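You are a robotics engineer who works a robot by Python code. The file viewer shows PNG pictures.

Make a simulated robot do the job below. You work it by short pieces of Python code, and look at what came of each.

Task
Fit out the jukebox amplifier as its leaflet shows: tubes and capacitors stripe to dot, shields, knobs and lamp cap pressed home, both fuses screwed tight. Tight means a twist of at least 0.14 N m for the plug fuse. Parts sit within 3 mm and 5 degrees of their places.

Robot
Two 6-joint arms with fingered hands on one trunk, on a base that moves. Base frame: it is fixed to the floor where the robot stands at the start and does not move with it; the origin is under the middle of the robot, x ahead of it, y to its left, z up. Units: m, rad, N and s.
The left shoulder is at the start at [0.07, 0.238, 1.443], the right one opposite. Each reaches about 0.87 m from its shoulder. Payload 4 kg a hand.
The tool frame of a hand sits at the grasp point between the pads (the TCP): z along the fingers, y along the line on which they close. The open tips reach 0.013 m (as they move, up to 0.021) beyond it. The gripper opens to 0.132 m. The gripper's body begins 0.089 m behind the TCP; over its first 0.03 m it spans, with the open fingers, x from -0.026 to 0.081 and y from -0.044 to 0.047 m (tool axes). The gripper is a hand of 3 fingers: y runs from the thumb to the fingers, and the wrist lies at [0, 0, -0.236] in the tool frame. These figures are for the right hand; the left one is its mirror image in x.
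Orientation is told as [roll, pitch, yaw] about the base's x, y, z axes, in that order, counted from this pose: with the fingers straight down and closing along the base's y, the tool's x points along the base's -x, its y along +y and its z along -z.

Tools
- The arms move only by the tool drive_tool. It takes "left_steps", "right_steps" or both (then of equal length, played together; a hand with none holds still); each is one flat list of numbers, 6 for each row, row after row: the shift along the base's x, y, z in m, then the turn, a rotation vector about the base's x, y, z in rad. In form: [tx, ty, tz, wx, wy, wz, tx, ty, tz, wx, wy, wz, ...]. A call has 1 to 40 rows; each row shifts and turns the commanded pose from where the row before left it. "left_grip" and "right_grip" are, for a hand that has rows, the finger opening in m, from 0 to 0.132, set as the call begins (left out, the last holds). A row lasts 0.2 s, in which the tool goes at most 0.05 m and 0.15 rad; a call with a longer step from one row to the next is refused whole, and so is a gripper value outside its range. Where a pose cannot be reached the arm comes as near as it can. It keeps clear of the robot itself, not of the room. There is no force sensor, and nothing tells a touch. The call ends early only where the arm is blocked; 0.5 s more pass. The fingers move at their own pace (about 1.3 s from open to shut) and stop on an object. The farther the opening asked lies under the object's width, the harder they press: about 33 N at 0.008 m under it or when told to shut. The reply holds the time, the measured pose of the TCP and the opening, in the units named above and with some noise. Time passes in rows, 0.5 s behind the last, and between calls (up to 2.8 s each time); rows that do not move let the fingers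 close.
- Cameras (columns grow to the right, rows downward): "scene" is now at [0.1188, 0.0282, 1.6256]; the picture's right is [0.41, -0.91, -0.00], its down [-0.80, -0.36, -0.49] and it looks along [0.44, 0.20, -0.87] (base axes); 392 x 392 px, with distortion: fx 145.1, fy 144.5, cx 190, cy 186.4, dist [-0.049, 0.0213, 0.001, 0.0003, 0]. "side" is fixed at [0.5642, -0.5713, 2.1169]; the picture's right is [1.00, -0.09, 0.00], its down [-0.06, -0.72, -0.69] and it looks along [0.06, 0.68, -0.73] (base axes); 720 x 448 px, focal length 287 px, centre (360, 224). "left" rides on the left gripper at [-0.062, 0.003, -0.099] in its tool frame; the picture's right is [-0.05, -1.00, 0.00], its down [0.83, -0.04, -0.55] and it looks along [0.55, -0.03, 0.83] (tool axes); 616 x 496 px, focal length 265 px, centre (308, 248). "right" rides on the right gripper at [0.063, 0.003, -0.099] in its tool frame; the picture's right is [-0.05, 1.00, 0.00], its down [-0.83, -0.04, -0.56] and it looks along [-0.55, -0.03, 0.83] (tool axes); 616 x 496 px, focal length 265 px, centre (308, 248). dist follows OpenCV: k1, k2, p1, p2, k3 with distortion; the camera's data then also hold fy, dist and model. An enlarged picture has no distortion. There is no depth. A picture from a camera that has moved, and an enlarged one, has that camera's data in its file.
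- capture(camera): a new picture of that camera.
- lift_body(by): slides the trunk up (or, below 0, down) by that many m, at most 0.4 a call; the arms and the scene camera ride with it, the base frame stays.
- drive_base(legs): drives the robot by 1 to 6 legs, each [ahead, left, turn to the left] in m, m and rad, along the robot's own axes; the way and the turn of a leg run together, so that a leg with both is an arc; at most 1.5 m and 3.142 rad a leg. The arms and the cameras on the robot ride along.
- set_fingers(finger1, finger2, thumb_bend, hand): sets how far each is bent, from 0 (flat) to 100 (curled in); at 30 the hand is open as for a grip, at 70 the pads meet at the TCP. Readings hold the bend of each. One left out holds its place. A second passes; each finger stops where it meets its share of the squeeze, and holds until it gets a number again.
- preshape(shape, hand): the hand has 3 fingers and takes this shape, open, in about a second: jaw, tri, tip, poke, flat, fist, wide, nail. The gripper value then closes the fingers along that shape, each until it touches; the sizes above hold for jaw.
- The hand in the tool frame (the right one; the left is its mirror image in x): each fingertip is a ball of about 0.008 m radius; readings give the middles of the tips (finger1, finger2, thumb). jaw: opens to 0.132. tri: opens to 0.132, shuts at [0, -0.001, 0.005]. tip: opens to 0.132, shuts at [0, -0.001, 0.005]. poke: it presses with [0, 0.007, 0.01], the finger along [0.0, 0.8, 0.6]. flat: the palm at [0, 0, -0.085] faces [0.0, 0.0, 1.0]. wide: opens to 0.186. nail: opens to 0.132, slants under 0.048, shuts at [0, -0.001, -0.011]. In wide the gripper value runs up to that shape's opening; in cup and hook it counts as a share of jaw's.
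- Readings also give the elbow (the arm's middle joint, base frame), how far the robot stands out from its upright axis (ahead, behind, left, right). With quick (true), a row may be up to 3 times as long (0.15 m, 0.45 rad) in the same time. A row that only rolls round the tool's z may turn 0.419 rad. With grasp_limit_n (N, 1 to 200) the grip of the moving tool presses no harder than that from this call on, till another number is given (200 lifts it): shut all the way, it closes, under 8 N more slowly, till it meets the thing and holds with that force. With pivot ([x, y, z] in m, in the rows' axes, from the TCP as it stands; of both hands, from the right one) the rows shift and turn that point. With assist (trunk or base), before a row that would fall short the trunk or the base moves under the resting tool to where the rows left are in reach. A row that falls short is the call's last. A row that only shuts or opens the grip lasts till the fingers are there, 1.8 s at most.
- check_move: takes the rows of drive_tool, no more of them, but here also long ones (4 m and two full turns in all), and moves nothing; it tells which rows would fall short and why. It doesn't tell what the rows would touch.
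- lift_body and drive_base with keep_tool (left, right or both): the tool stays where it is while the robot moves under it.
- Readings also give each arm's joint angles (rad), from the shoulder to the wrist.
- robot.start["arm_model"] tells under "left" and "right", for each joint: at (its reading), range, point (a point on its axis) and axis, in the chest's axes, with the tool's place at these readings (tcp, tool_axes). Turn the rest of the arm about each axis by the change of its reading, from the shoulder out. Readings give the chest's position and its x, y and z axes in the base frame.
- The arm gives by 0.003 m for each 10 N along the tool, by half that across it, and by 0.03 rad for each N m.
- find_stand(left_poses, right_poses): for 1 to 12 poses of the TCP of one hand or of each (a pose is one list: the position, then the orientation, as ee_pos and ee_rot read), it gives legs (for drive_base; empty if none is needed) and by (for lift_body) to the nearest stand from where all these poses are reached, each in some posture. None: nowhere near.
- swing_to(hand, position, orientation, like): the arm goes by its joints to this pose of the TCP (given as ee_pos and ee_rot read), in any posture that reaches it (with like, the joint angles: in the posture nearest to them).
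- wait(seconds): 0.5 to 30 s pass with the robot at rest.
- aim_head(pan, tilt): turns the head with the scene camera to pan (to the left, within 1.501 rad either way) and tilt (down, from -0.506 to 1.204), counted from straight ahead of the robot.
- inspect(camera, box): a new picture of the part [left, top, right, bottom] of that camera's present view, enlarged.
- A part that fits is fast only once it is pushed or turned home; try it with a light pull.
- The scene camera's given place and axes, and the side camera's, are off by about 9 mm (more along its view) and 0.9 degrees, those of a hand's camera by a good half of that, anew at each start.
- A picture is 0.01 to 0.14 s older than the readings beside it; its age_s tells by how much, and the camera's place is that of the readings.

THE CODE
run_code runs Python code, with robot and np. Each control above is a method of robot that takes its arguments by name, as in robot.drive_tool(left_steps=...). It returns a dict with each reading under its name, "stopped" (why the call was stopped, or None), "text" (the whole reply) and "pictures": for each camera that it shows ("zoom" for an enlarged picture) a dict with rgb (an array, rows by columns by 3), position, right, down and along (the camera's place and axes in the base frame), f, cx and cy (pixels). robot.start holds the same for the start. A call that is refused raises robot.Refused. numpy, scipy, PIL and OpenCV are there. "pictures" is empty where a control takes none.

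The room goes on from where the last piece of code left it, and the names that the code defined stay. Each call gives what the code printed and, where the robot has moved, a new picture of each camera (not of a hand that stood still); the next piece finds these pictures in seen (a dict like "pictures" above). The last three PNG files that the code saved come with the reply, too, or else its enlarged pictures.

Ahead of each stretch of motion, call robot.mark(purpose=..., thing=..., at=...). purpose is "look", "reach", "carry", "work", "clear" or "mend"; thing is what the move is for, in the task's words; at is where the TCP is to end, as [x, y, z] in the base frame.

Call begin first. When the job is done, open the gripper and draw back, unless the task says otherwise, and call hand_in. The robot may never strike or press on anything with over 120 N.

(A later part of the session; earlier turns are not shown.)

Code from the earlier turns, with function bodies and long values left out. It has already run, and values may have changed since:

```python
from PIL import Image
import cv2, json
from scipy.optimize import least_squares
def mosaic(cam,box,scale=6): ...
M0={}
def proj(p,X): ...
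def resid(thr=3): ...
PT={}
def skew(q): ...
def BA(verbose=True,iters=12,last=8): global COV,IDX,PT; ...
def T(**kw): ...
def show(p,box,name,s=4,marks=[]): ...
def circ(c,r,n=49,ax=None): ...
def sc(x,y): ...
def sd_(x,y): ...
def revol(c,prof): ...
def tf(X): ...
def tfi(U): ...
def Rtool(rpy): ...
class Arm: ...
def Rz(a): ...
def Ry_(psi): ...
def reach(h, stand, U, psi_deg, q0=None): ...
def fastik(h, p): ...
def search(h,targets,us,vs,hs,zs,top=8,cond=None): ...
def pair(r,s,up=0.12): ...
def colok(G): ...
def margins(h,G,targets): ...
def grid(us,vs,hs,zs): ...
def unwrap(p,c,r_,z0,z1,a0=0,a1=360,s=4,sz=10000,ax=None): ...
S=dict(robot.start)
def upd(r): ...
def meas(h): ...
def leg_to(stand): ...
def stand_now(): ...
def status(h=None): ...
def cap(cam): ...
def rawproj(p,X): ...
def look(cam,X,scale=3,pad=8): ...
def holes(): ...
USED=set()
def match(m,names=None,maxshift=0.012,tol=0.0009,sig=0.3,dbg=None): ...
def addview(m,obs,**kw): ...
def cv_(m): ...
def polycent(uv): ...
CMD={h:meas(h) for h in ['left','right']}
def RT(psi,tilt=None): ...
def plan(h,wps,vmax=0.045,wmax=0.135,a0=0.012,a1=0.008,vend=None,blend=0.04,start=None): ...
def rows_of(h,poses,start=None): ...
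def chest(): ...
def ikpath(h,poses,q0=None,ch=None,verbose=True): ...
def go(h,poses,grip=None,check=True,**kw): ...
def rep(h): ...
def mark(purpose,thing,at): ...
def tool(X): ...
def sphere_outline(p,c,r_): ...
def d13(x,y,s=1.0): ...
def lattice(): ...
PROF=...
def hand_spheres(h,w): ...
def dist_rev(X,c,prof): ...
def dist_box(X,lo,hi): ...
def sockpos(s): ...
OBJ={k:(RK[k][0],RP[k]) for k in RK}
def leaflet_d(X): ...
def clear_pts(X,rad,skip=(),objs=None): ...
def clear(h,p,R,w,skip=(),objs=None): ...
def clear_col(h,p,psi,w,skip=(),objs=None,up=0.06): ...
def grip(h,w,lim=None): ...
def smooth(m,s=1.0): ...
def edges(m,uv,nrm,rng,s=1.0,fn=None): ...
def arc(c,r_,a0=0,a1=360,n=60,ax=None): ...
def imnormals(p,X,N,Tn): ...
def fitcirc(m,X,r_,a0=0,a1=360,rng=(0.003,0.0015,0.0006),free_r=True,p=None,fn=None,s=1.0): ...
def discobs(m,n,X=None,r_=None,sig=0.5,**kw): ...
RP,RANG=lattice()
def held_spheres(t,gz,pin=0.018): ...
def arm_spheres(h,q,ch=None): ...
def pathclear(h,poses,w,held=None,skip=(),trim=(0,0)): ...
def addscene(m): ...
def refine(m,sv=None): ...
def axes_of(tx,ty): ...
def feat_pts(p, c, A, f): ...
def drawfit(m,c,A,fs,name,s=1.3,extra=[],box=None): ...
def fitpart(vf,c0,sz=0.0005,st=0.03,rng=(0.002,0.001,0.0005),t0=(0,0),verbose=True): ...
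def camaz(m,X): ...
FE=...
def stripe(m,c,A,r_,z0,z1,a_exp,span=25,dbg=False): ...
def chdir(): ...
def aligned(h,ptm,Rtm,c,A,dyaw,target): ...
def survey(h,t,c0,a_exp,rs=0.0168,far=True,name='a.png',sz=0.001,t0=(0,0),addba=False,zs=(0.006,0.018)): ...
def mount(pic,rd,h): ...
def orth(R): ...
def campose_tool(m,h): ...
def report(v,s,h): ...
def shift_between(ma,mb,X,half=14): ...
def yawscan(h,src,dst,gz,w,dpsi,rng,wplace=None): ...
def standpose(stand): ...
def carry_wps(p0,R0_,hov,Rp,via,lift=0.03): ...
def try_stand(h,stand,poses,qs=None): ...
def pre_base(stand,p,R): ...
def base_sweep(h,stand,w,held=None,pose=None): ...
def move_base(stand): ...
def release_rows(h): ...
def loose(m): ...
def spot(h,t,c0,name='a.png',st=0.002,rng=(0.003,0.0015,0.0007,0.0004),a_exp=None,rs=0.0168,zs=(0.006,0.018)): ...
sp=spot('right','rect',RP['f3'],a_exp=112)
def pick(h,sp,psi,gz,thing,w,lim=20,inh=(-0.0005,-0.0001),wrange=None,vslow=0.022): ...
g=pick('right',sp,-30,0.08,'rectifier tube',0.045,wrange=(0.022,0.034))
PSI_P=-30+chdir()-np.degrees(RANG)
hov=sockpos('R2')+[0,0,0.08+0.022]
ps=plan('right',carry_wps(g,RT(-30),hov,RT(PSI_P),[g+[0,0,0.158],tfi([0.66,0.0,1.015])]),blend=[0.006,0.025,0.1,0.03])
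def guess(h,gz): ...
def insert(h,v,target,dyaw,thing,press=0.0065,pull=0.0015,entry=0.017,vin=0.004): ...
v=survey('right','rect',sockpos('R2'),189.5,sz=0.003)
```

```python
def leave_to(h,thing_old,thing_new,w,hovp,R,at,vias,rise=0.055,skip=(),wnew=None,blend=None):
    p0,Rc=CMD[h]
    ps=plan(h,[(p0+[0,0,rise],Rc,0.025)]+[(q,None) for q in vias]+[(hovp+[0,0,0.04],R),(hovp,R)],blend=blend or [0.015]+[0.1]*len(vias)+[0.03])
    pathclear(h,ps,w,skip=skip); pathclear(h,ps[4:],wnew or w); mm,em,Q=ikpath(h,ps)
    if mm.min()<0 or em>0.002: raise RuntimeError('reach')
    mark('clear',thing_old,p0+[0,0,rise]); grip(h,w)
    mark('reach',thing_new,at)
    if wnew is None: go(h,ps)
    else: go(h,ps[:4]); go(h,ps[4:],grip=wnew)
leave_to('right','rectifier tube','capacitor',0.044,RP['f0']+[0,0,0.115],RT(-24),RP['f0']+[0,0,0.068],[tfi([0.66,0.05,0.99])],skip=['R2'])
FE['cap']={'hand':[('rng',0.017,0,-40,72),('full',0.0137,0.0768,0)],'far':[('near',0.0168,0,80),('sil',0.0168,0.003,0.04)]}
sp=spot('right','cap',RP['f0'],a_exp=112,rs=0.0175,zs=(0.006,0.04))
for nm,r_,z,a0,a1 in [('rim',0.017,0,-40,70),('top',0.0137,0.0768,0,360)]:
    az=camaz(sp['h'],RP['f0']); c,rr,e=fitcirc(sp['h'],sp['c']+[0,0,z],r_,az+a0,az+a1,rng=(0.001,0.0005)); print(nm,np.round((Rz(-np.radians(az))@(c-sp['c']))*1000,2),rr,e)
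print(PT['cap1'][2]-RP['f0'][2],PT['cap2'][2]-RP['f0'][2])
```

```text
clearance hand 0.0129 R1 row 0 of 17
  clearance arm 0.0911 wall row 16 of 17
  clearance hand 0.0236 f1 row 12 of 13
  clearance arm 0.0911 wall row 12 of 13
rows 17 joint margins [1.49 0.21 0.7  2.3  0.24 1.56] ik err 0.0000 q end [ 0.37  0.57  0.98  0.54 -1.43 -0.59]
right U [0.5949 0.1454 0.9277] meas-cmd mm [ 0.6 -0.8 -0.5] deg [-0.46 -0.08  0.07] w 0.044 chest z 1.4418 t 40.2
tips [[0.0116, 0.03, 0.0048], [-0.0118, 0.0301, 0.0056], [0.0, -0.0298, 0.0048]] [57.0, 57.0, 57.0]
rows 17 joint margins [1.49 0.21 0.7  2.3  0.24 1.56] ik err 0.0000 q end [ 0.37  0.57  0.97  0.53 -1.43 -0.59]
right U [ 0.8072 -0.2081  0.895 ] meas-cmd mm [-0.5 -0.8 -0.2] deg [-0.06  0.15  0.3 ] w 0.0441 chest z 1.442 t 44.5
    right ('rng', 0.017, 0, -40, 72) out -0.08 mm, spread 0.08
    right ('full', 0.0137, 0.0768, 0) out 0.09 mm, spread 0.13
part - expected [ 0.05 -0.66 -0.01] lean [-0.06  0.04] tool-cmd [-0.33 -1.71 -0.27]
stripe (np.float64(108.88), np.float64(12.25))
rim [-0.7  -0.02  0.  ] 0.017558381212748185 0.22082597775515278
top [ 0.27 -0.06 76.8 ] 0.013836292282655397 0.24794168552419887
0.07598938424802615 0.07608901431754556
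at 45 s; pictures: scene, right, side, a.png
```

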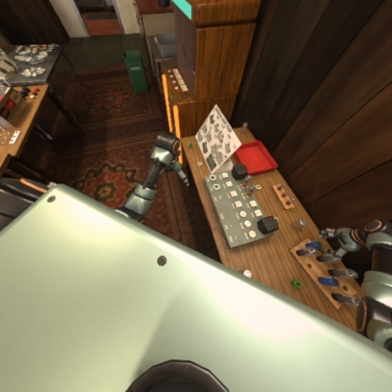

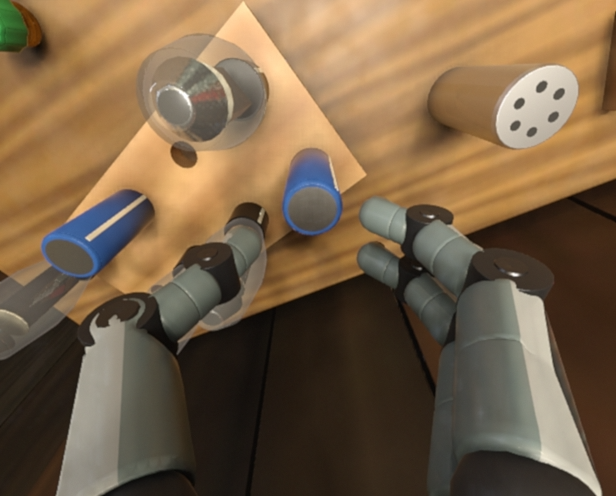

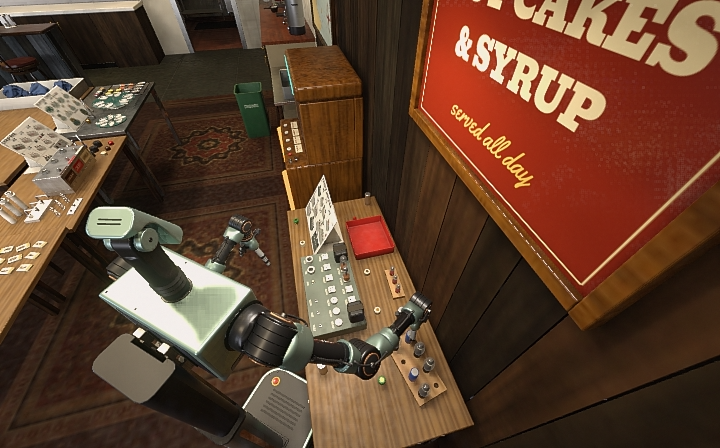

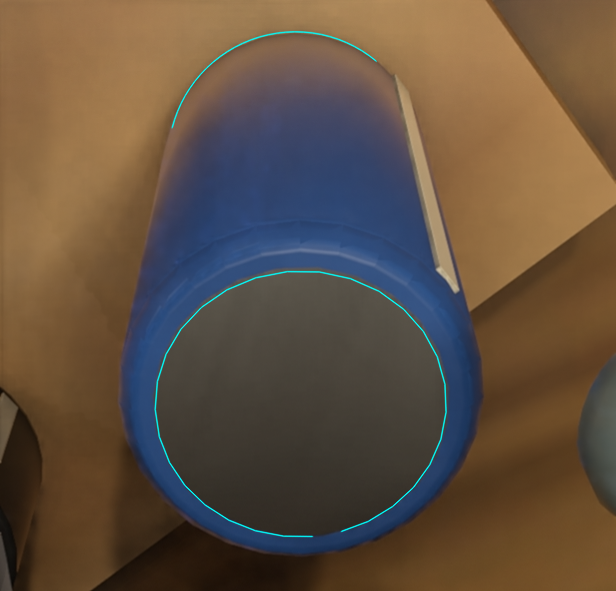

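```python
FE['cap']={'hand':[('rng',0.0174,0.002,-40,72),('full',0.0138,0.076,0),('sil',0.0175,0.008,0.03)][:2],'far':[('near',0.0171,0.002,80),('sil',0.0172,0.004,0.04)]}
PROF['cap']=[(0.0175,0),(0.0175,0.076)]
sp=spot('right','cap',RP['f0'],a_exp=112,rs=0.0179,zs=(0.006,0.04))
print([stripe(sp['h'],sp['c'],sp['A'],r_,0.006,0.04,112) for r_ in (0.0177,0.0179,0.0181)])
mshB=loose(mosaic('right',[420,55,590,155],6)); offB=sp['c']-RP['f0']
c,rr,e=fitcirc(mshB,tfi([0.811,-0.091,0.8496]),0.0175); print('shB top',tf(c-offB),rr,e); SHB=c-offB
g=pick('right',sp,-24,0.068,'capacitor',0.046,wrange=(0.022,0.036))
del OBJ['f0']
PSI_P=-24+chdir()-np.degrees(RANG)
hov=sockpos('F1')+[0,0,0.068+0.022]
ps=plan('right',carry_wps(g,RT(-24),hov,RT(PSI_P),[g+tfi([-0.005,0.015,0.135]),tfi([0.68,0.03,0.985])]),blend=[0.006,0.06,0.1,0.03])
pathclear('right',ps,0.03,held_spheres('cap',0.068),trim=(3,0))
mark('carry','capacitor',sockpos('F1')+[0,0,0.068])
r=go('right',ps)
v=survey('right','cap',guess('right',0.068),189.5,rs=0.0179,sz=0.001,zs=(0.006,0.04)); report(v,sockpos('F1'),'right')
```

```text
right ('rng', 0.0174, 0.002, -40, 72) out -0.00 mm, spread 0.04
    right ('full', 0.0138, 0.076, 0) out 0.10 mm, spread 0.02
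part - expected [ 0.13 -0.66  0.05] lean [-0.01  0.  ] tool-cmd [-0.33 -1.71 -0.27]
stripe (np.float64(112.5), np.float64(10.0))
[(np.float64(110.88), np.float64(11.0)), (np.float64(112.5), np.float64(10.0)), (np.float64(114.0), np.float64(9.25))]
shB top [ 0.8121 -0.0891  0.8496] 0.017706093307549485 0.3944663304321245
rows 4 joint margins [1.53 0.91 0.69 2.34 0.6  2.34] ik err 0.0000 q end [ 0.45  0.51  0.73  0.48 -1.27 -0.66]
right U [ 0.8071 -0.2063  0.848 ] meas-cmd mm [-0.3  1.4 -0.3] deg [-0.2  -0.03 -0.16] w 0.0459 chest z 1.442 t 45.8
right U [ 0.8071 -0.2065  0.8476] meas-cmd mm [-0.2  1.2 -0.7] deg [-0.2  -0.03 -0.16] w 0.0271 chest z 1.4419 t 47.1
tips [[0.0116, 0.0208, 0.0055], [-0.0126, 0.0216, 0.0058], [0.0008, -0.0204, 0.0038]] [62.0, 61.0, 62.0]
  clearance hand 0.0129 R2 row 16 of 17
  clearance held 0.0177 chassis row 16 of 17
  clearance arm 0.0754 f1 row 0 of 17
rows 17 joint margins [1.49 0.26 0.75 2.29 0.22 1.43] ik err 0.0000 q end [ 0.54 -0.14  1.07 -0.12 -1.62 -1.56]
right U [0.5948 0.0857 0.9347] meas-cmd mm [-0.2 -0.4 -1.3] deg [-0.02 -0.13  0.08] w 0.0271 chest z 1.4423 t 51.6
right matched 20 of 22 shift mm [-0.73  0.33]
  refine right 20 dv [ 0.89 -0.56  0.22 -0.41 -0.41  0.52] rms 0.25
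scene matched 39 of 41 shift mm [0.61 0.57]
  refine scene 39 dv [-0.14 -0.08  0.04  0.61 -0.44  0.23] rms 0.16
    right ('rng', 0.0174, 0.002, -40, 72) out -0.02 mm, spread 0.04
    right ('full', 0.0138, 0.076, 0) out -0.18 mm, spread 0.22
    scene ('near', 0.0171, 0.002, 80) out 0.17 mm, spread 0.28
    scene ('sil', 0.0172, 0.004, 0.04) out -0.88 mm, spread 0.30
    side ('near', 0.0171, 0.002, 80) out 0.20 mm, spread 0.10
    side ('sil', 0.0172, 0.004, 0.04) out -0.42 mm, spread 0.26
stripe (np.float64(182.56), np.float64(16.62)) (np.float64(187.19), np.float64(12.12))
base-socket [ 0.22  0.97 21.66] lean [-0.24 -0.72] tool-cmd [ 0.06  0.5  -0.47] in hand [-0.39  0.18 67.87]
at 52 s; pictures: scene, right, side, a.png
```

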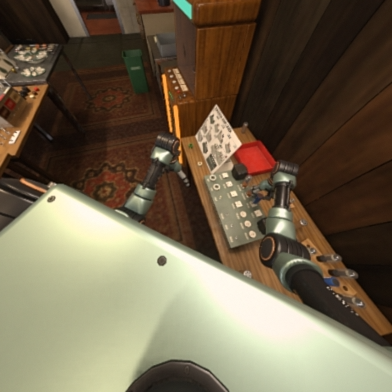

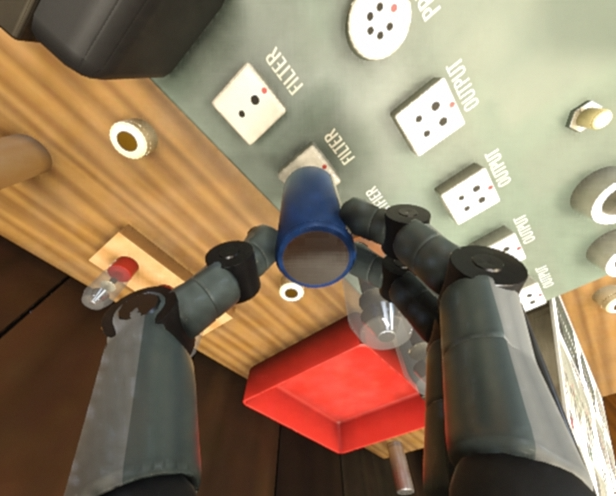

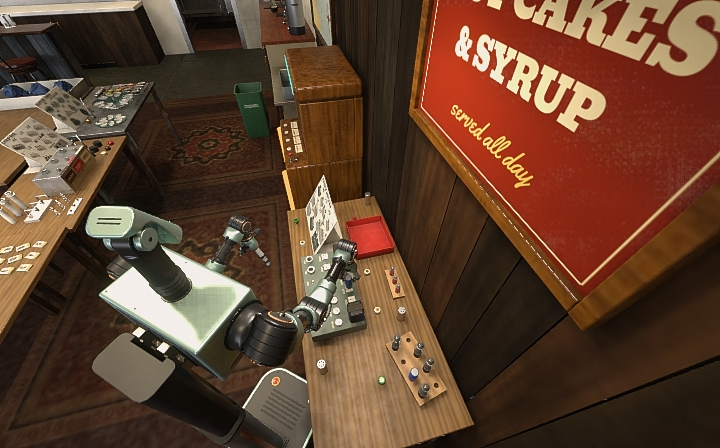

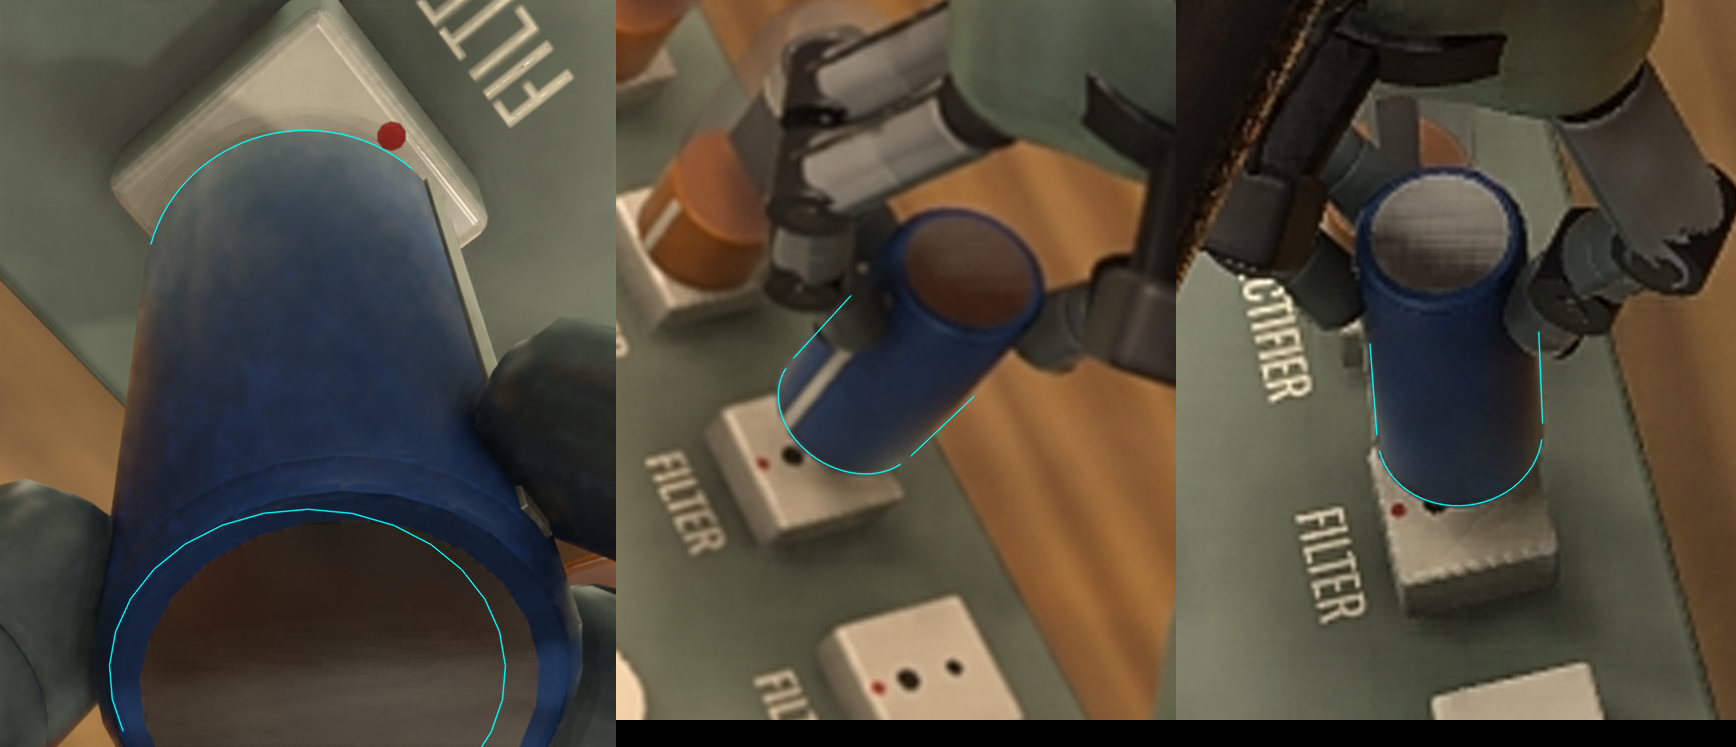

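```python
FN={'blue':lambda I:I[...,2]-I[...,0],'dark':lambda I:-I.sum(-1)/3,'bright':lambda I:I.sum(-1)/3,'green':lambda I:I[...,1]-I[...,0],'notred':lambda I:I[...,1]-I[...,0]}
def fitpart(vf,c0,sz=0.0005,st=0.03,rng=(0.002,0.001,0.0005),t0=(0,0),verbose=True):
    x0=np.r_[np.array(c0)*1000,np.array(t0)*100]; x=x0.copy(); ps=[cv_(m) for m,_,_ in vf]
    pose=lambda y:(y[:3]/1000,axes_of(y[3]/100,y[4]/100))
    for rg in rng:
        c,A=pose(x); E=[]
        for (m,fs,wv),p in zip(vf,ps):
            H,W=m['rgb'].shape[:2]
            for f in fs:
                P,N,Tn=feat_pts(p,c,A,f); uv,n=imnormals(p,P,N,Tn); ppm=m['f']/((P.mean(0)-p['position'])@p['along'])
                e,g=edges(m,uv,n,max(rg*ppm,2.0),fn=FN.get(f[-1]) if isinstance(f[-1],str) else None)
                ins=(uv[:,0]>3)&(uv[:,0]<W-3)&(uv[:,1]>3)&(uv[:,1]<H-3)
                E.append((p,f,e,n,np.minimum(g/max(np.median(g),1e-6),1)*wv*ins,m))
        def res(y):
            c,A=pose(y); r_=np.concatenate([((proj(p,feat_pts(p,c,A,f)[0])-e)*n).sum(1)*w for p,f,e,n,w,m in E])
            k=1.5 if rg<0.0012 else 6
            r_=np.sign(r_)*k*np.sqrt(np.log1p((r_/k)**2))
            return np.r_[r_,(y[2]-x0[2])/(sz*1000)*4,(y[3:]-x0[3:])/(st*100)*4]
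        x=least_squares(res,x).x
    c,A=pose(x)
    if verbose:
        s=''
        for p,f,e,n,w,m in E:
            r_=((e-proj(p,feat_pts(p,c,A,f)[0]))*n).sum(1); ppm=m['f']/((c+A[:,2]*f[2]-p['position'])@p['along'])
            s+=' %s/%s %.2f~%.2f;'%(m['cam'][:2],f[0],np.median(r_)/ppm*1000,np.median(np.abs(r_-np.median(r_)))/ppm*1000)
        print('  fit mm:',s)
    return c,A
def survey(h,t,c0,a_exp,rs=0.0168,far=True,name='a.png',sz=0.001,t0=(0,0),zs=(0.006,0.018),rng=(0.003,0.002,0.001,0.0005),region=[0,0,616,245]):
    mm=mosaic(h,region,3); o=match(mm); addview(mm,o); refine(mm)
    r_=max(q[0] for q in PROF[t]); top=PROF[t][-1][1]
    hh=look(h,np.r_[circ(c0,r_,9),circ(c0+[0,0,top],PROF[t][-1][0],9)],6,8); hh['view']=mm['view']
    vf=[(hh,FE[t]['hand'],1)]; out=dict(m=mm,h=hh)
    if far:
        ss=look('scene',[c0],6); addscene(ss); dd=look('side',[c0],6); dd['view']=M0['side']['view']; out.update(s=ss,d=dd)
        for k in (far if far is not True else 'sd'):
            if 'view' in out[k]: vf.append((out[k],FE[t]['far'],2))
    c,A=fitpart(vf,c0,sz=sz,t0=t0,rng=rng); out.update(c=c,A=A); out['pt'],out['Rt']=campose_tool(mm,h)
    if a_exp is not None:
        out['stripe']=stripe(hh,c,A,rs,*zs,a_exp); print('stripe hand',*out['stripe'],'scene',*(stripe(out['s'],c,A,rs,*zs,a_exp) if far and 'view' in out['s'] else ''))
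    ims=[drawfit(hh,c,A,FE[t]['hand'],None,min(1.0,720/hh['rgb'].shape[0]))]
    if far:
        for k in 'sd':
            if 'view' in out[k]:
                uv=proj(cv_(out[k]),c+[0,0,0.03]); ims.append(drawfit(out[k],c,A,FE[t]['far'],None,4,box=[uv[0]-60,uv[1]-90,uv[0]+60,uv[1]+90]))
    Hh=max(i.shape[0] for i in ims); Image.fromarray(np.hstack([np.pad(i,((0,Hh-i.shape[0]),(0,0),(0,0))) for i in ims])).save(name)
    return out
FE['cap']={'hand':[('rng',0.0174,0.002,-40,72),('full',0.0139,0.076,0,'blue')],'far':[('near',0.0172,0.002,80),('full',0.0139,0.076,0,'blue')]}
v=survey('right','cap',guess('right',0.068),189.5,rs=0.01783,sz=0.001,zs=(0.006,0.03)); report(v,sockpos('F1'),'right')
im=unwrap(cv_(v['h']),v['c'],0.01783,0.004,0.04,165,215,12,8000,ax=v['A']); cv2.line(im,(int(24.5*12),0),(int(24.5*12),30),(255,0,0),1); Image.fromarray(im).save('b.png')
```

```text
right matched 20 of 22 shift mm [-0.73  0.33]
  refine right 20 dv [ 0.93 -0.56  0.19 -0.51 -0.61  0.39] rms 0.41
scene matched 39 of 41 shift mm [0.62 0.57]
  refine scene 39 dv [-0.15 -0.08  0.04  0.6  -0.43  0.23] rms 0.16
  fit mm:  ri/rng -0.01~0.06; ri/full -0.00~0.02; sc/near 0.04~0.36; sc/full -0.43~0.45; si/near 0.22~0.16; si/full -0.16~0.27;
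stripe hand 189.5 10.5 scene 189.31 11.38
base-socket [ 0.22  0.76 21.9 ] lean [-1.25  0.95] tool-cmd [ 0.05  0.51 -0.43] in hand [-0.23  0.06 67.68]
at 52 s; pictures: a.png, b.png
```

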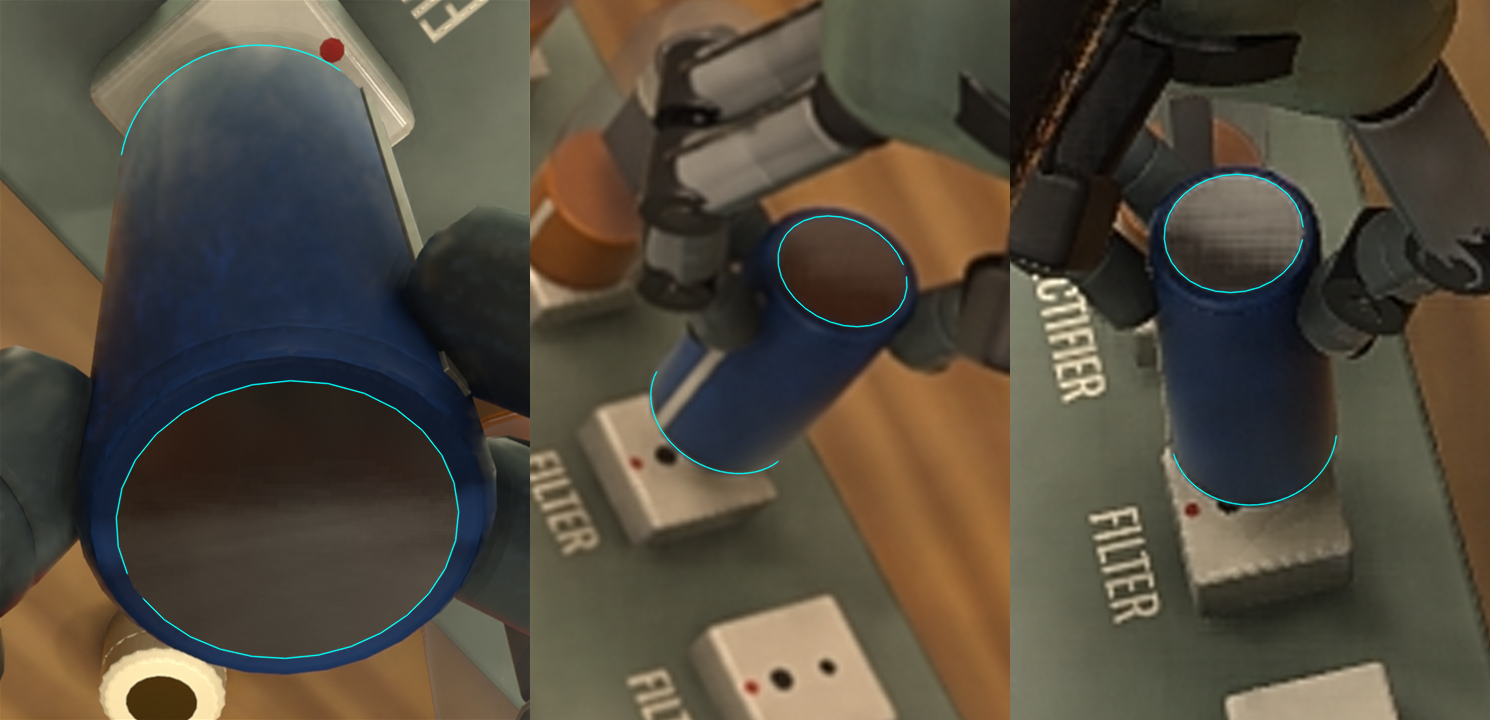

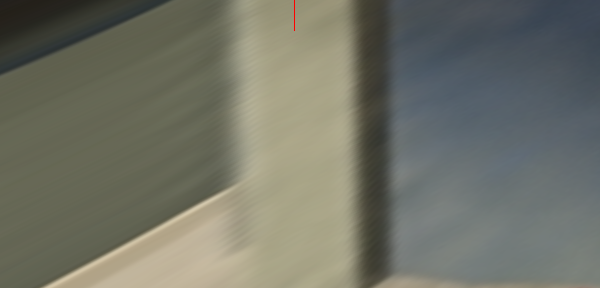

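```python
seat,Rs=insert('right',v,sockpos('F1'),0.2,'capacitor')
v=survey('right','cap',sockpos('F1'),189.5,rs=0.01783,sz=0.003,zs=(0.006,0.03)); report(v,sockpos('F1'),'right')
```

```text
rows 11 joint margins [1.69 0.27 0.94 2.76 0.4  1.43] ik err 0.0000 q end [ 0.54 -0.12  1.01 -0.07 -1.55 -1.57]
right U [0.5978 0.0843 0.9126] meas-cmd mm [ 1.5 -0.5 -2.6] deg [-0.04  0.19 -0.24] w 0.0272 chest z 1.4419 t 54.0
right matched 17 of 20 shift mm [-1.32  0.48]
  refine right 17 dv [ 1.43 -0.32 -0.02  1.27 -1.13  0.85] rms 0.27
scene matched 41 of 44 shift mm [0.66 0.56]
  refine scene 41 dv [-0.18 -0.02 -0.11  0.67 -0.54  0.19] rms 0.18
  fit mm:  ri/rng -0.03~0.08; ri/full -0.00~0.02; sc/near -0.12~0.36; sc/full -0.48~0.49; si/near 0.15~0.14; si/full -0.16~0.17;
stripe hand 190.12 9.75 scene 189.25 11.75
base-socket [-0.31 -0.17  0.23] lean [0.25 0.2 ] tool-cmd [-0.18  0.26 -1.29] in hand [-0.06 -0.3  67.65]
at 54 s; pictures: scene, right, side, a.png
```

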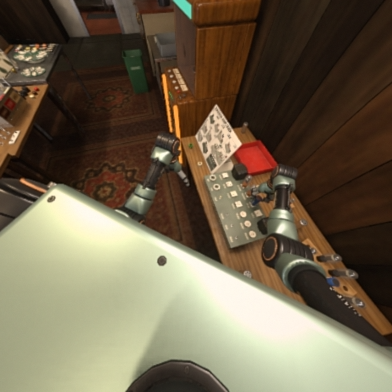

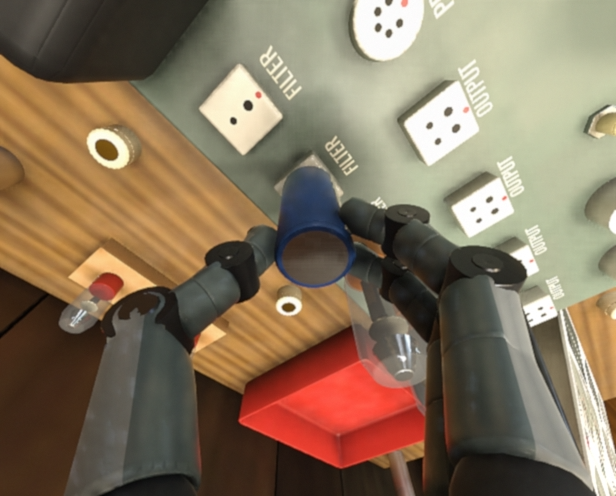

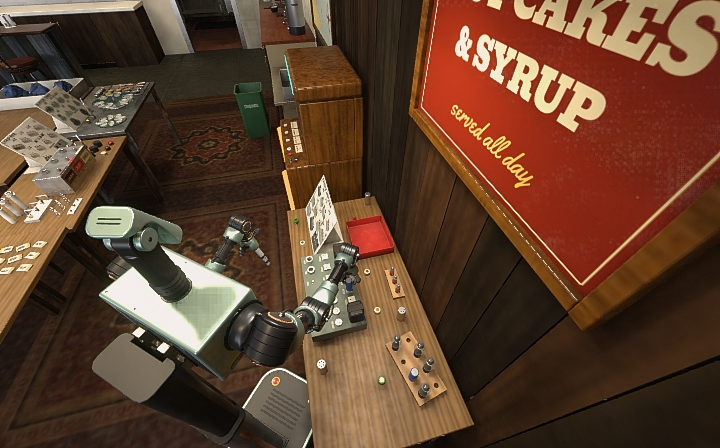

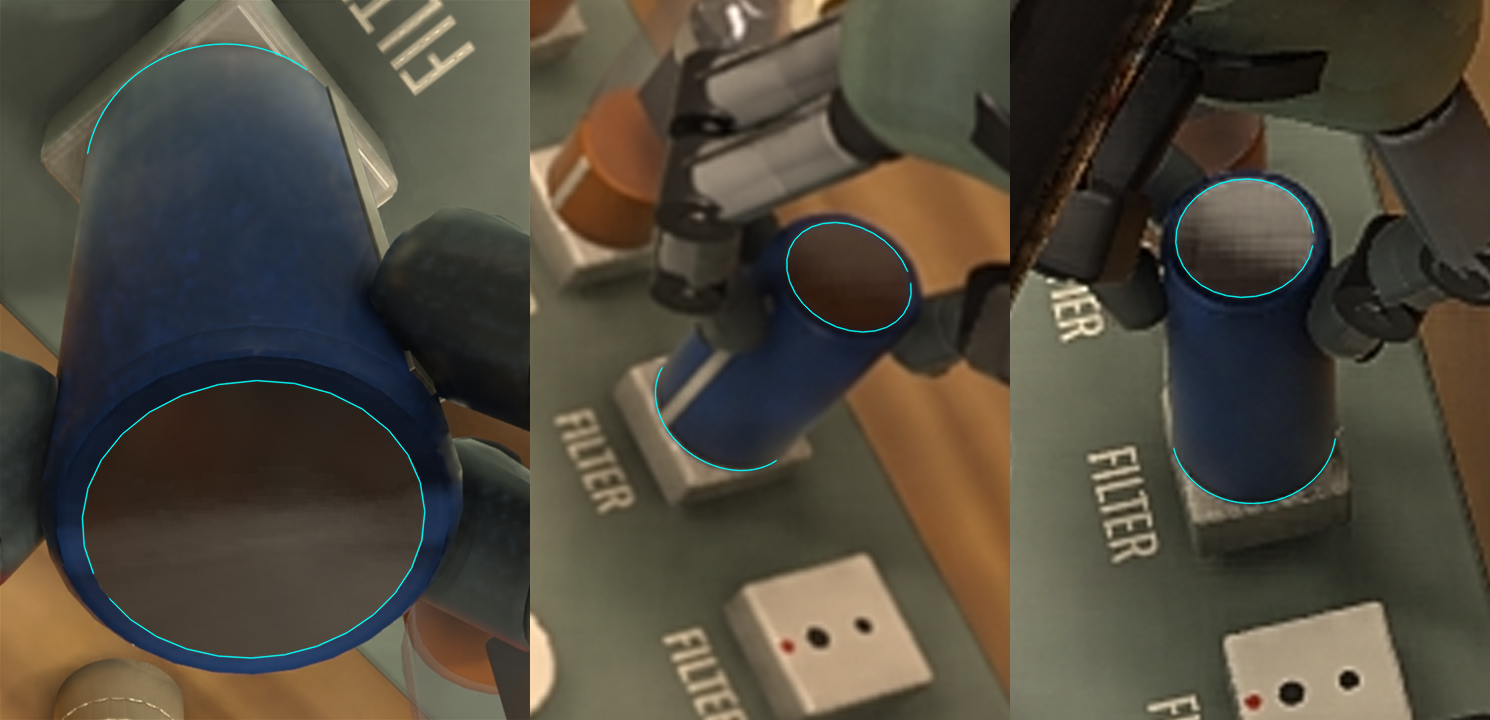

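```python
USED.add('F1'); OBJ['F1']=('cap',sockpos('F1'))
leave_to('right','capacitor','capacitor',0.045,RP['n2']+[0,0,0.115],RT(-24),RP['n2']+[0,0,0.068],[tfi([0.64,-0.06,0.975]),tfi([0.72,-0.3,0.955])],rise=0.05,skip=['F1'])
sp=spot('right','cap',RP['n2'],a_exp=112,rs=0.01783,zs=(0.006,0.04),name='b.png')
assert np.linalg.norm(sp['c']-RP['n2'])<0.003
g=pick('right',sp,-24,0.068,'capacitor',0.046,wrange=(0.022,0.036))
del OBJ['n2']
hov=sockpos('F2')+[0,0,0.068+0.022]
ps=plan('right',[(g+[0,0,0.03],RT(-24),0.015),(g+tfi([-0.05,0.05,0.11]),None),(tfi([0.625,-0.11,1.012]),None),(hov+[0,0,0.078],RT(PSI_P)),(hov,RT(PSI_P))],blend=[0.006,0.06,0.06,0.03])
pathclear('right',ps,0.03,held_spheres('cap',0.068),trim=(3,1)); ikpath('right',ps)
```

```text
clearance hand 0.0105 R2 row 0 of 18
  clearance arm 0.0871 R2 row 0 of 18
  clearance hand 0.0228 f2 row 13 of 14
  clearance arm 0.1088 n3 row 13 of 14
rows 18 joint margins [0.84 0.28 0.79 1.76 0.15 1.42] ik err 0.0000 q end [-0.2   0.94  1.31  1.   -1.23 -0.5 ]
right U [0.5974 0.0859 0.916 ] meas-cmd mm [1.2 1.1 0.8] deg [ 0.12  0.22 -0.18] w 0.0444 chest z 1.4418 t 55.2
tips [[0.0124, 0.0306, 0.0049], [-0.0124, 0.0302, 0.0054], [0.0005, -0.0304, 0.0035]] [56.0, 57.0, 56.0]
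rows 18 joint margins [0.85 0.28 0.79 1.77 0.15 1.43] ik err 0.0000 q end [-0.19  0.94  1.31  1.   -1.23 -0.5 ]
right U [ 0.7665 -0.3578  0.8963] meas-cmd mm [-0.7  1.7  1.1] deg [-0.1  -0.08 -0.16] w 0.0451 chest z 1.4416 t 60.0
  fit mm:  ri/rng -0.04~0.04; ri/full -0.06~0.03;
part - expected [ 0.58  0.46 -0.05] lean [-0.02  0.01] tool-cmd [0.13 1.92 0.45]
stripe (np.float64(112.44), np.float64(9.88))
rows 4 joint margins [0.99 1.2  1.1  1.9  0.77 2.4 ] ik err 0.0000 q end [-0.08  0.8   1.14  0.88 -1.2  -0.61]
right U [ 0.767  -0.359   0.8483] meas-cmd mm [-0.4 -0.3  0.1] deg [-0.05  0.02 -0.16] w 0.0464 chest z 1.4416 t 61.3
right U [ 0.7672 -0.3598  0.8475] meas-cmd mm [-0.1 -1.1 -0.7] deg [-0.1  -0.08 -0.16] w 0.0276 chest z 1.4415 t 62.6
tips [[0.0125, 0.0211, 0.0052], [-0.0126, 0.022, 0.0048], [-0.0002, -0.0223, 0.0047]] [62.0, 62.0, 62.0]
  clearance hand 0.0149 F1 row 17 of 18
  clearance held 0.0140 trafoR row 10 of 18
  clearance arm 0.0759 n3 row 0 of 18
rows 18 joint margins [ 0.86  0.32  0.65  1.85 -0.    1.38] ik err 0.0000 q end [ 0.37 -0.08  1.34 -0.07 -1.72 -1.61]
at 63 s; pictures: scene, right, side, b.png
```

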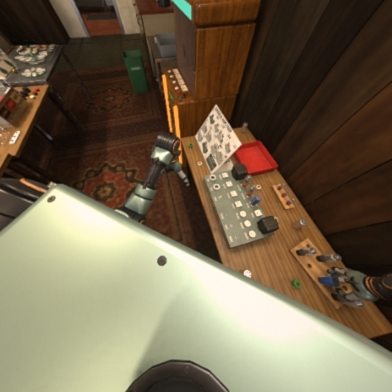

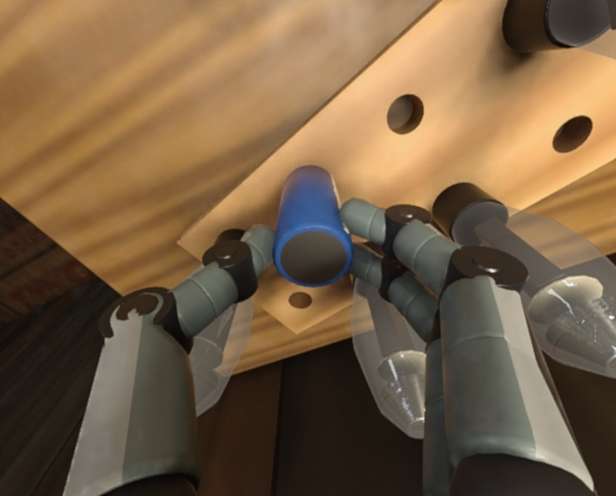

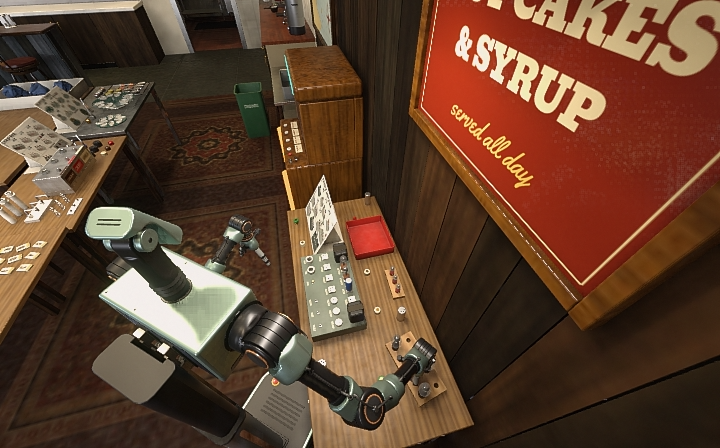

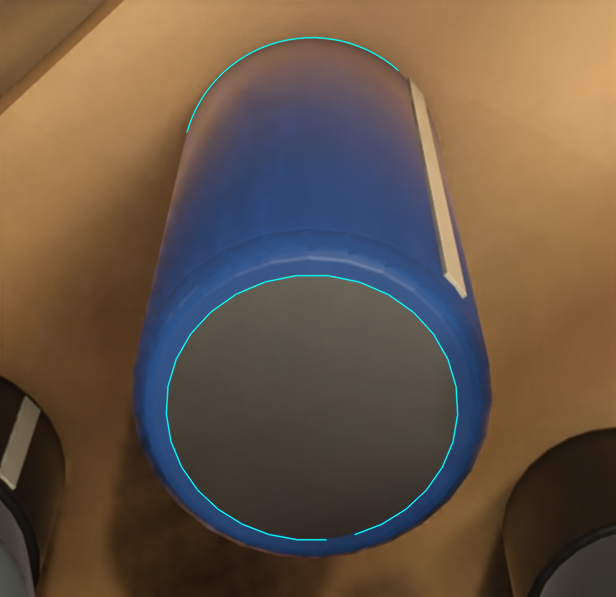

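```python
ps=plan('right',[(g+[0,0,0.03],RT(-24),0.015),(g+tfi([-0.07,0.04,0.115]),None),(tfi([0.668,-0.2,0.985]),None),(tfi([0.672,0.01,0.98]),None),(hov+[0,0,0.03],RT(PSI_P)),(hov,RT(PSI_P))],blend=[0.006,0.05,0.06,0.04,0.02])
pathclear('right',ps,0.03,held_spheres('cap',0.068),trim=(3,1))
mark('carry','capacitor',sockpos('F2')+[0,0,0.068])
mm,em,Q=ikpath('right',ps)
hs=held_spheres('cap',0.068); cl=min(clear_pts(hs[:,:3]@R.T+p,hs[:,3])[0] for p,R in ps[3:])
if cl>0.008 and mm.min()>0.03:
    r=go('right',ps)
    v=survey('right','cap',guess('right',0.068),189.5,rs=0.01783,sz=0.001,zs=(0.006,0.03)); report(v,sockpos('F2'),'right')
```

```text
clearance hand 0.0149 F1 row 17 of 18
  clearance held 0.0150 trafoR row 13 of 18
  clearance arm 0.0759 n3 row 0 of 18
rows 18 joint margins [0.76 0.32 0.68 1.8  0.14 1.39] ik err 0.0000 q end [ 0.37 -0.08  1.34 -0.07 -1.72 -1.61]
rows 18 joint margins [0.76 0.32 0.68 1.8  0.14 1.39] ik err 0.0000 q end [ 0.37 -0.08  1.34 -0.07 -1.72 -1.61]
right U [0.5949 0.0232 0.9371] meas-cmd mm [ 0.  -2.9  1. ] deg [ 0.16  0.31 -0.15] w 0.027 chest z 1.4417 t 67.4
right matched 20 of 22 shift mm [-0.13 -0.56]
  refine right 20 dv [ 0.42  0.8  -0.87 -0.01 -3.6   1.06] rms 0.95
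scene matched 32 of 34 shift mm [0.72 0.74]
  refine scene 32 dv [-0.02 -0.14  0.65  0.65 -0.43  0.32] rms 0.16
  fit mm:  ri/rng -0.00~0.03; ri/full 0.02~0.03; sc/near 0.27~0.27; sc/full -0.25~0.45; si/near 0.27~0.18; si/full -0.02~0.22;
stripe hand 187.38 13.75 scene 189.06 11.62
base-socket [-0.53 -1.43 22.97] lean [-0.87  0.88] tool-cmd [-0.61 -1.54  0.68] in hand [-0.26 -0.09 67.71]
at 67 s; pictures: scene, right, side, a.png
```

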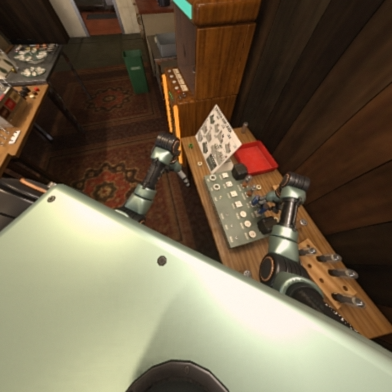

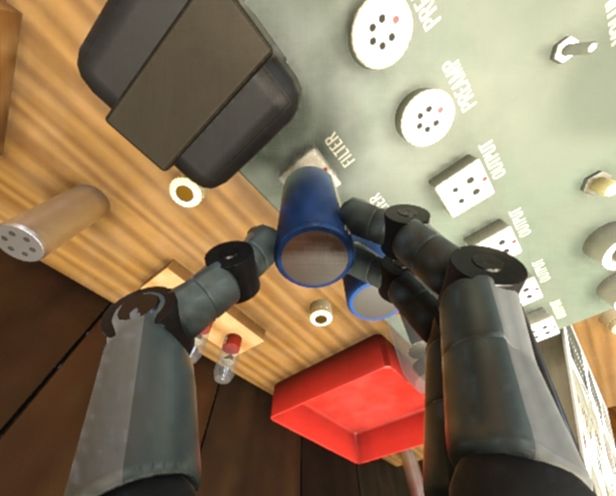

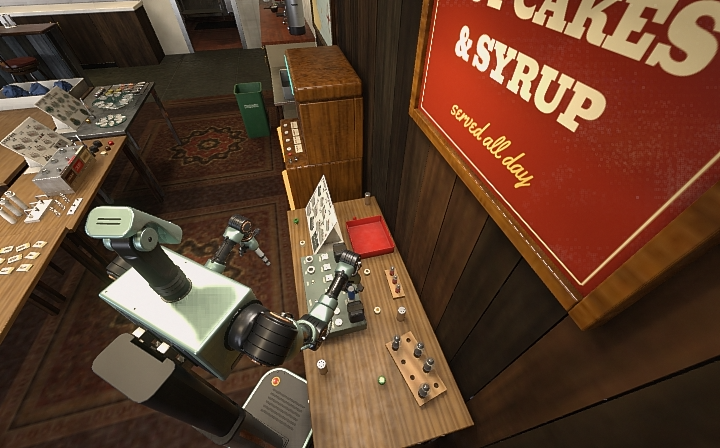

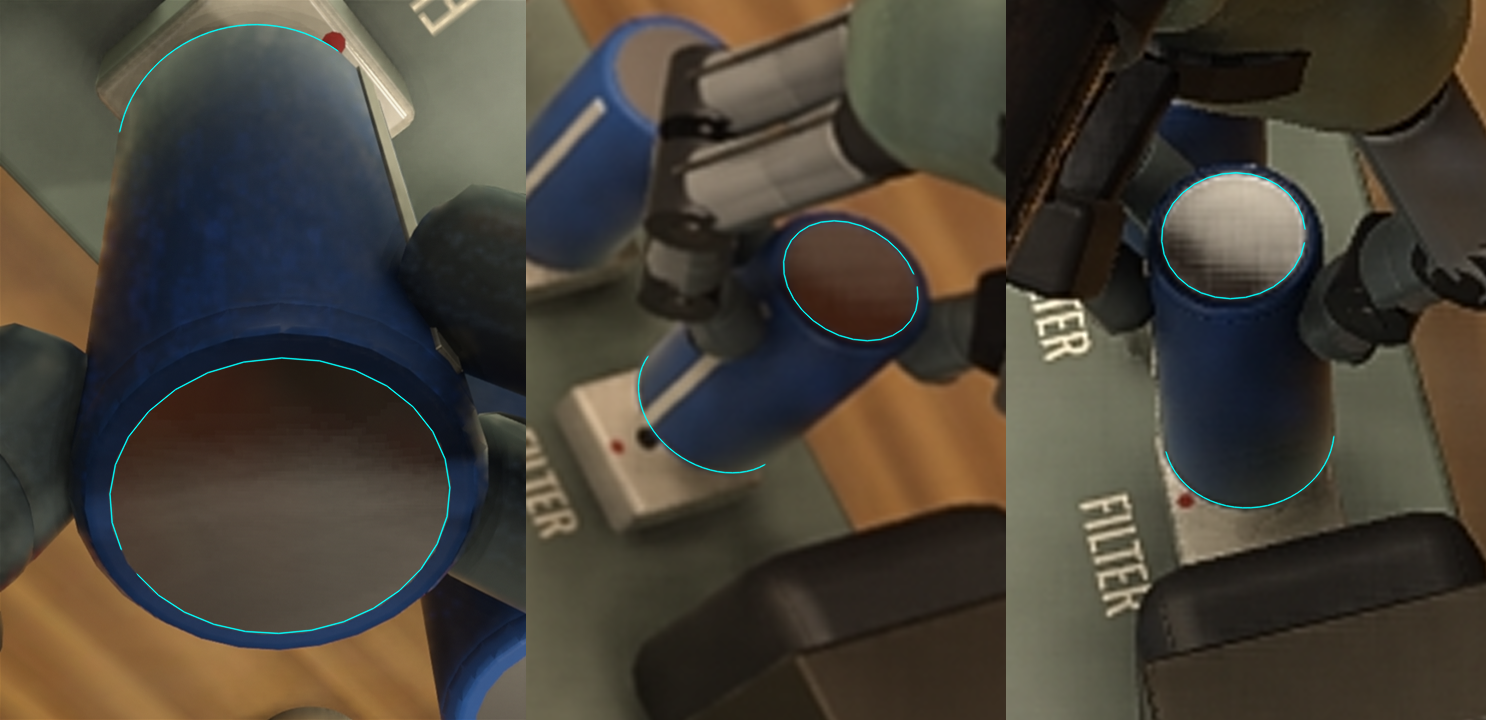

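```python
seat,Rs=insert('right',v,sockpos('F2'),0.3,'capacitor')
v=survey('right','cap',sockpos('F2'),189.5,rs=0.01783,sz=0.003,zs=(0.006,0.03)); report(v,sockpos('F2'),'right')
USED.add('F2'); OBJ['F2']=('cap',sockpos('F2'))
for src,dst in [('f2','O1'),('n3','O1')]:
    print(src,dst); yawscan('right',src,sockpos(dst),0.072,0.058,77.6,range(-45,-10,5))
OBJ['O2']=('out',sockpos('O2')); print('O3'); yawscan('right','n0',sockpos('O3'),0.072,0.058,77.6,range(-45,-5,5)); del OBJ['O2']
```

```text
rows 11 joint margins [1.52 0.34 1.17 2.82 0.29 1.38] ik err 0.0000 q end [ 0.36 -0.05  1.29 -0.03 -1.66 -1.62]
right U [0.5961 0.025  0.9142] meas-cmd mm [ 0.3  0.1 -1.1] deg [-0.08 -0.07  0.22] w 0.0271 chest z 1.4414 t 69.9
right matched 17 of 20 shift mm [-0.37  0.25]
  refine right 17 dv [ 0.38 -0.29  0.02  0.57 -0.73  1.58] rms 0.18
scene matched 33 of 36 shift mm [0.6  0.37]
  refine scene 33 dv [-0.2  -0.02 -0.26  0.52 -0.47  0.24] rms 0.17
  fit mm:  ri/rng -0.01~0.05; ri/full -0.01~0.02; sc/near 0.03~0.24; sc/full -0.32~0.40; si/near 0.07~0.58; si/full -0.03~0.12;
stripe hand 181.94 25.62 scene 189.38 11.5
base-socket [-0.27 -0.01  0.28] lean [0.43 0.43] tool-cmd [ 0.24  0.72 -1.69] in hand [ 0.61 -0.07 67.24]
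f2 O1
-45 0.0149 f1 | place 32 0.0193 trafoL
-40 0.0115 f1 | place 37 0.0166 trafoL
-35 0.0077 f1 | place 42 0.0142 trafoL
-30 0.0040 f1 | place 47 0.0119 trafoL
-25 0.0006 f1 | place 52 0.0100 trafoL
-20 -0.0024 f1 | place 57 0.0082 trafoL
-15 -0.0049 f1 | place 62 0.0068 trafoL
n3 O1
-45 0.0194 f2 | place 32 0.0193 trafoL
-40 0.0200 f2 | place 37 0.0166 trafoL
-35 0.0215 f2 | place 42 0.0142 trafoL
-30 0.0208 f2 | place 47 0.0119 trafoL
-25 0.0197 f2 | place 52 0.0100 trafoL
-20 0.0194 f2 | place 57 0.0082 trafoL
-15 0.0199 f2 | place 62 0.0068 trafoL
O3
-45 0.0553 f1 | place 32 -0.0021 O2
-40 0.0588 f1 | place 37 0.0009 O2
-35 0.0622 f1 | place 42 0.0043 O2
-30 0.0656 f1 | place 47 0.0080 O2
-25 0.0690 f1 | place 52 0.0118 O2
-20 0.0679 f1 | place 57 0.0152 O2
-15 0.0642 f1 | place 62 0.0174 R2
-10 0.0604 f1 | place 67 0.0165 R2
at 70 s; pictures: scene, right, side, a.png
```

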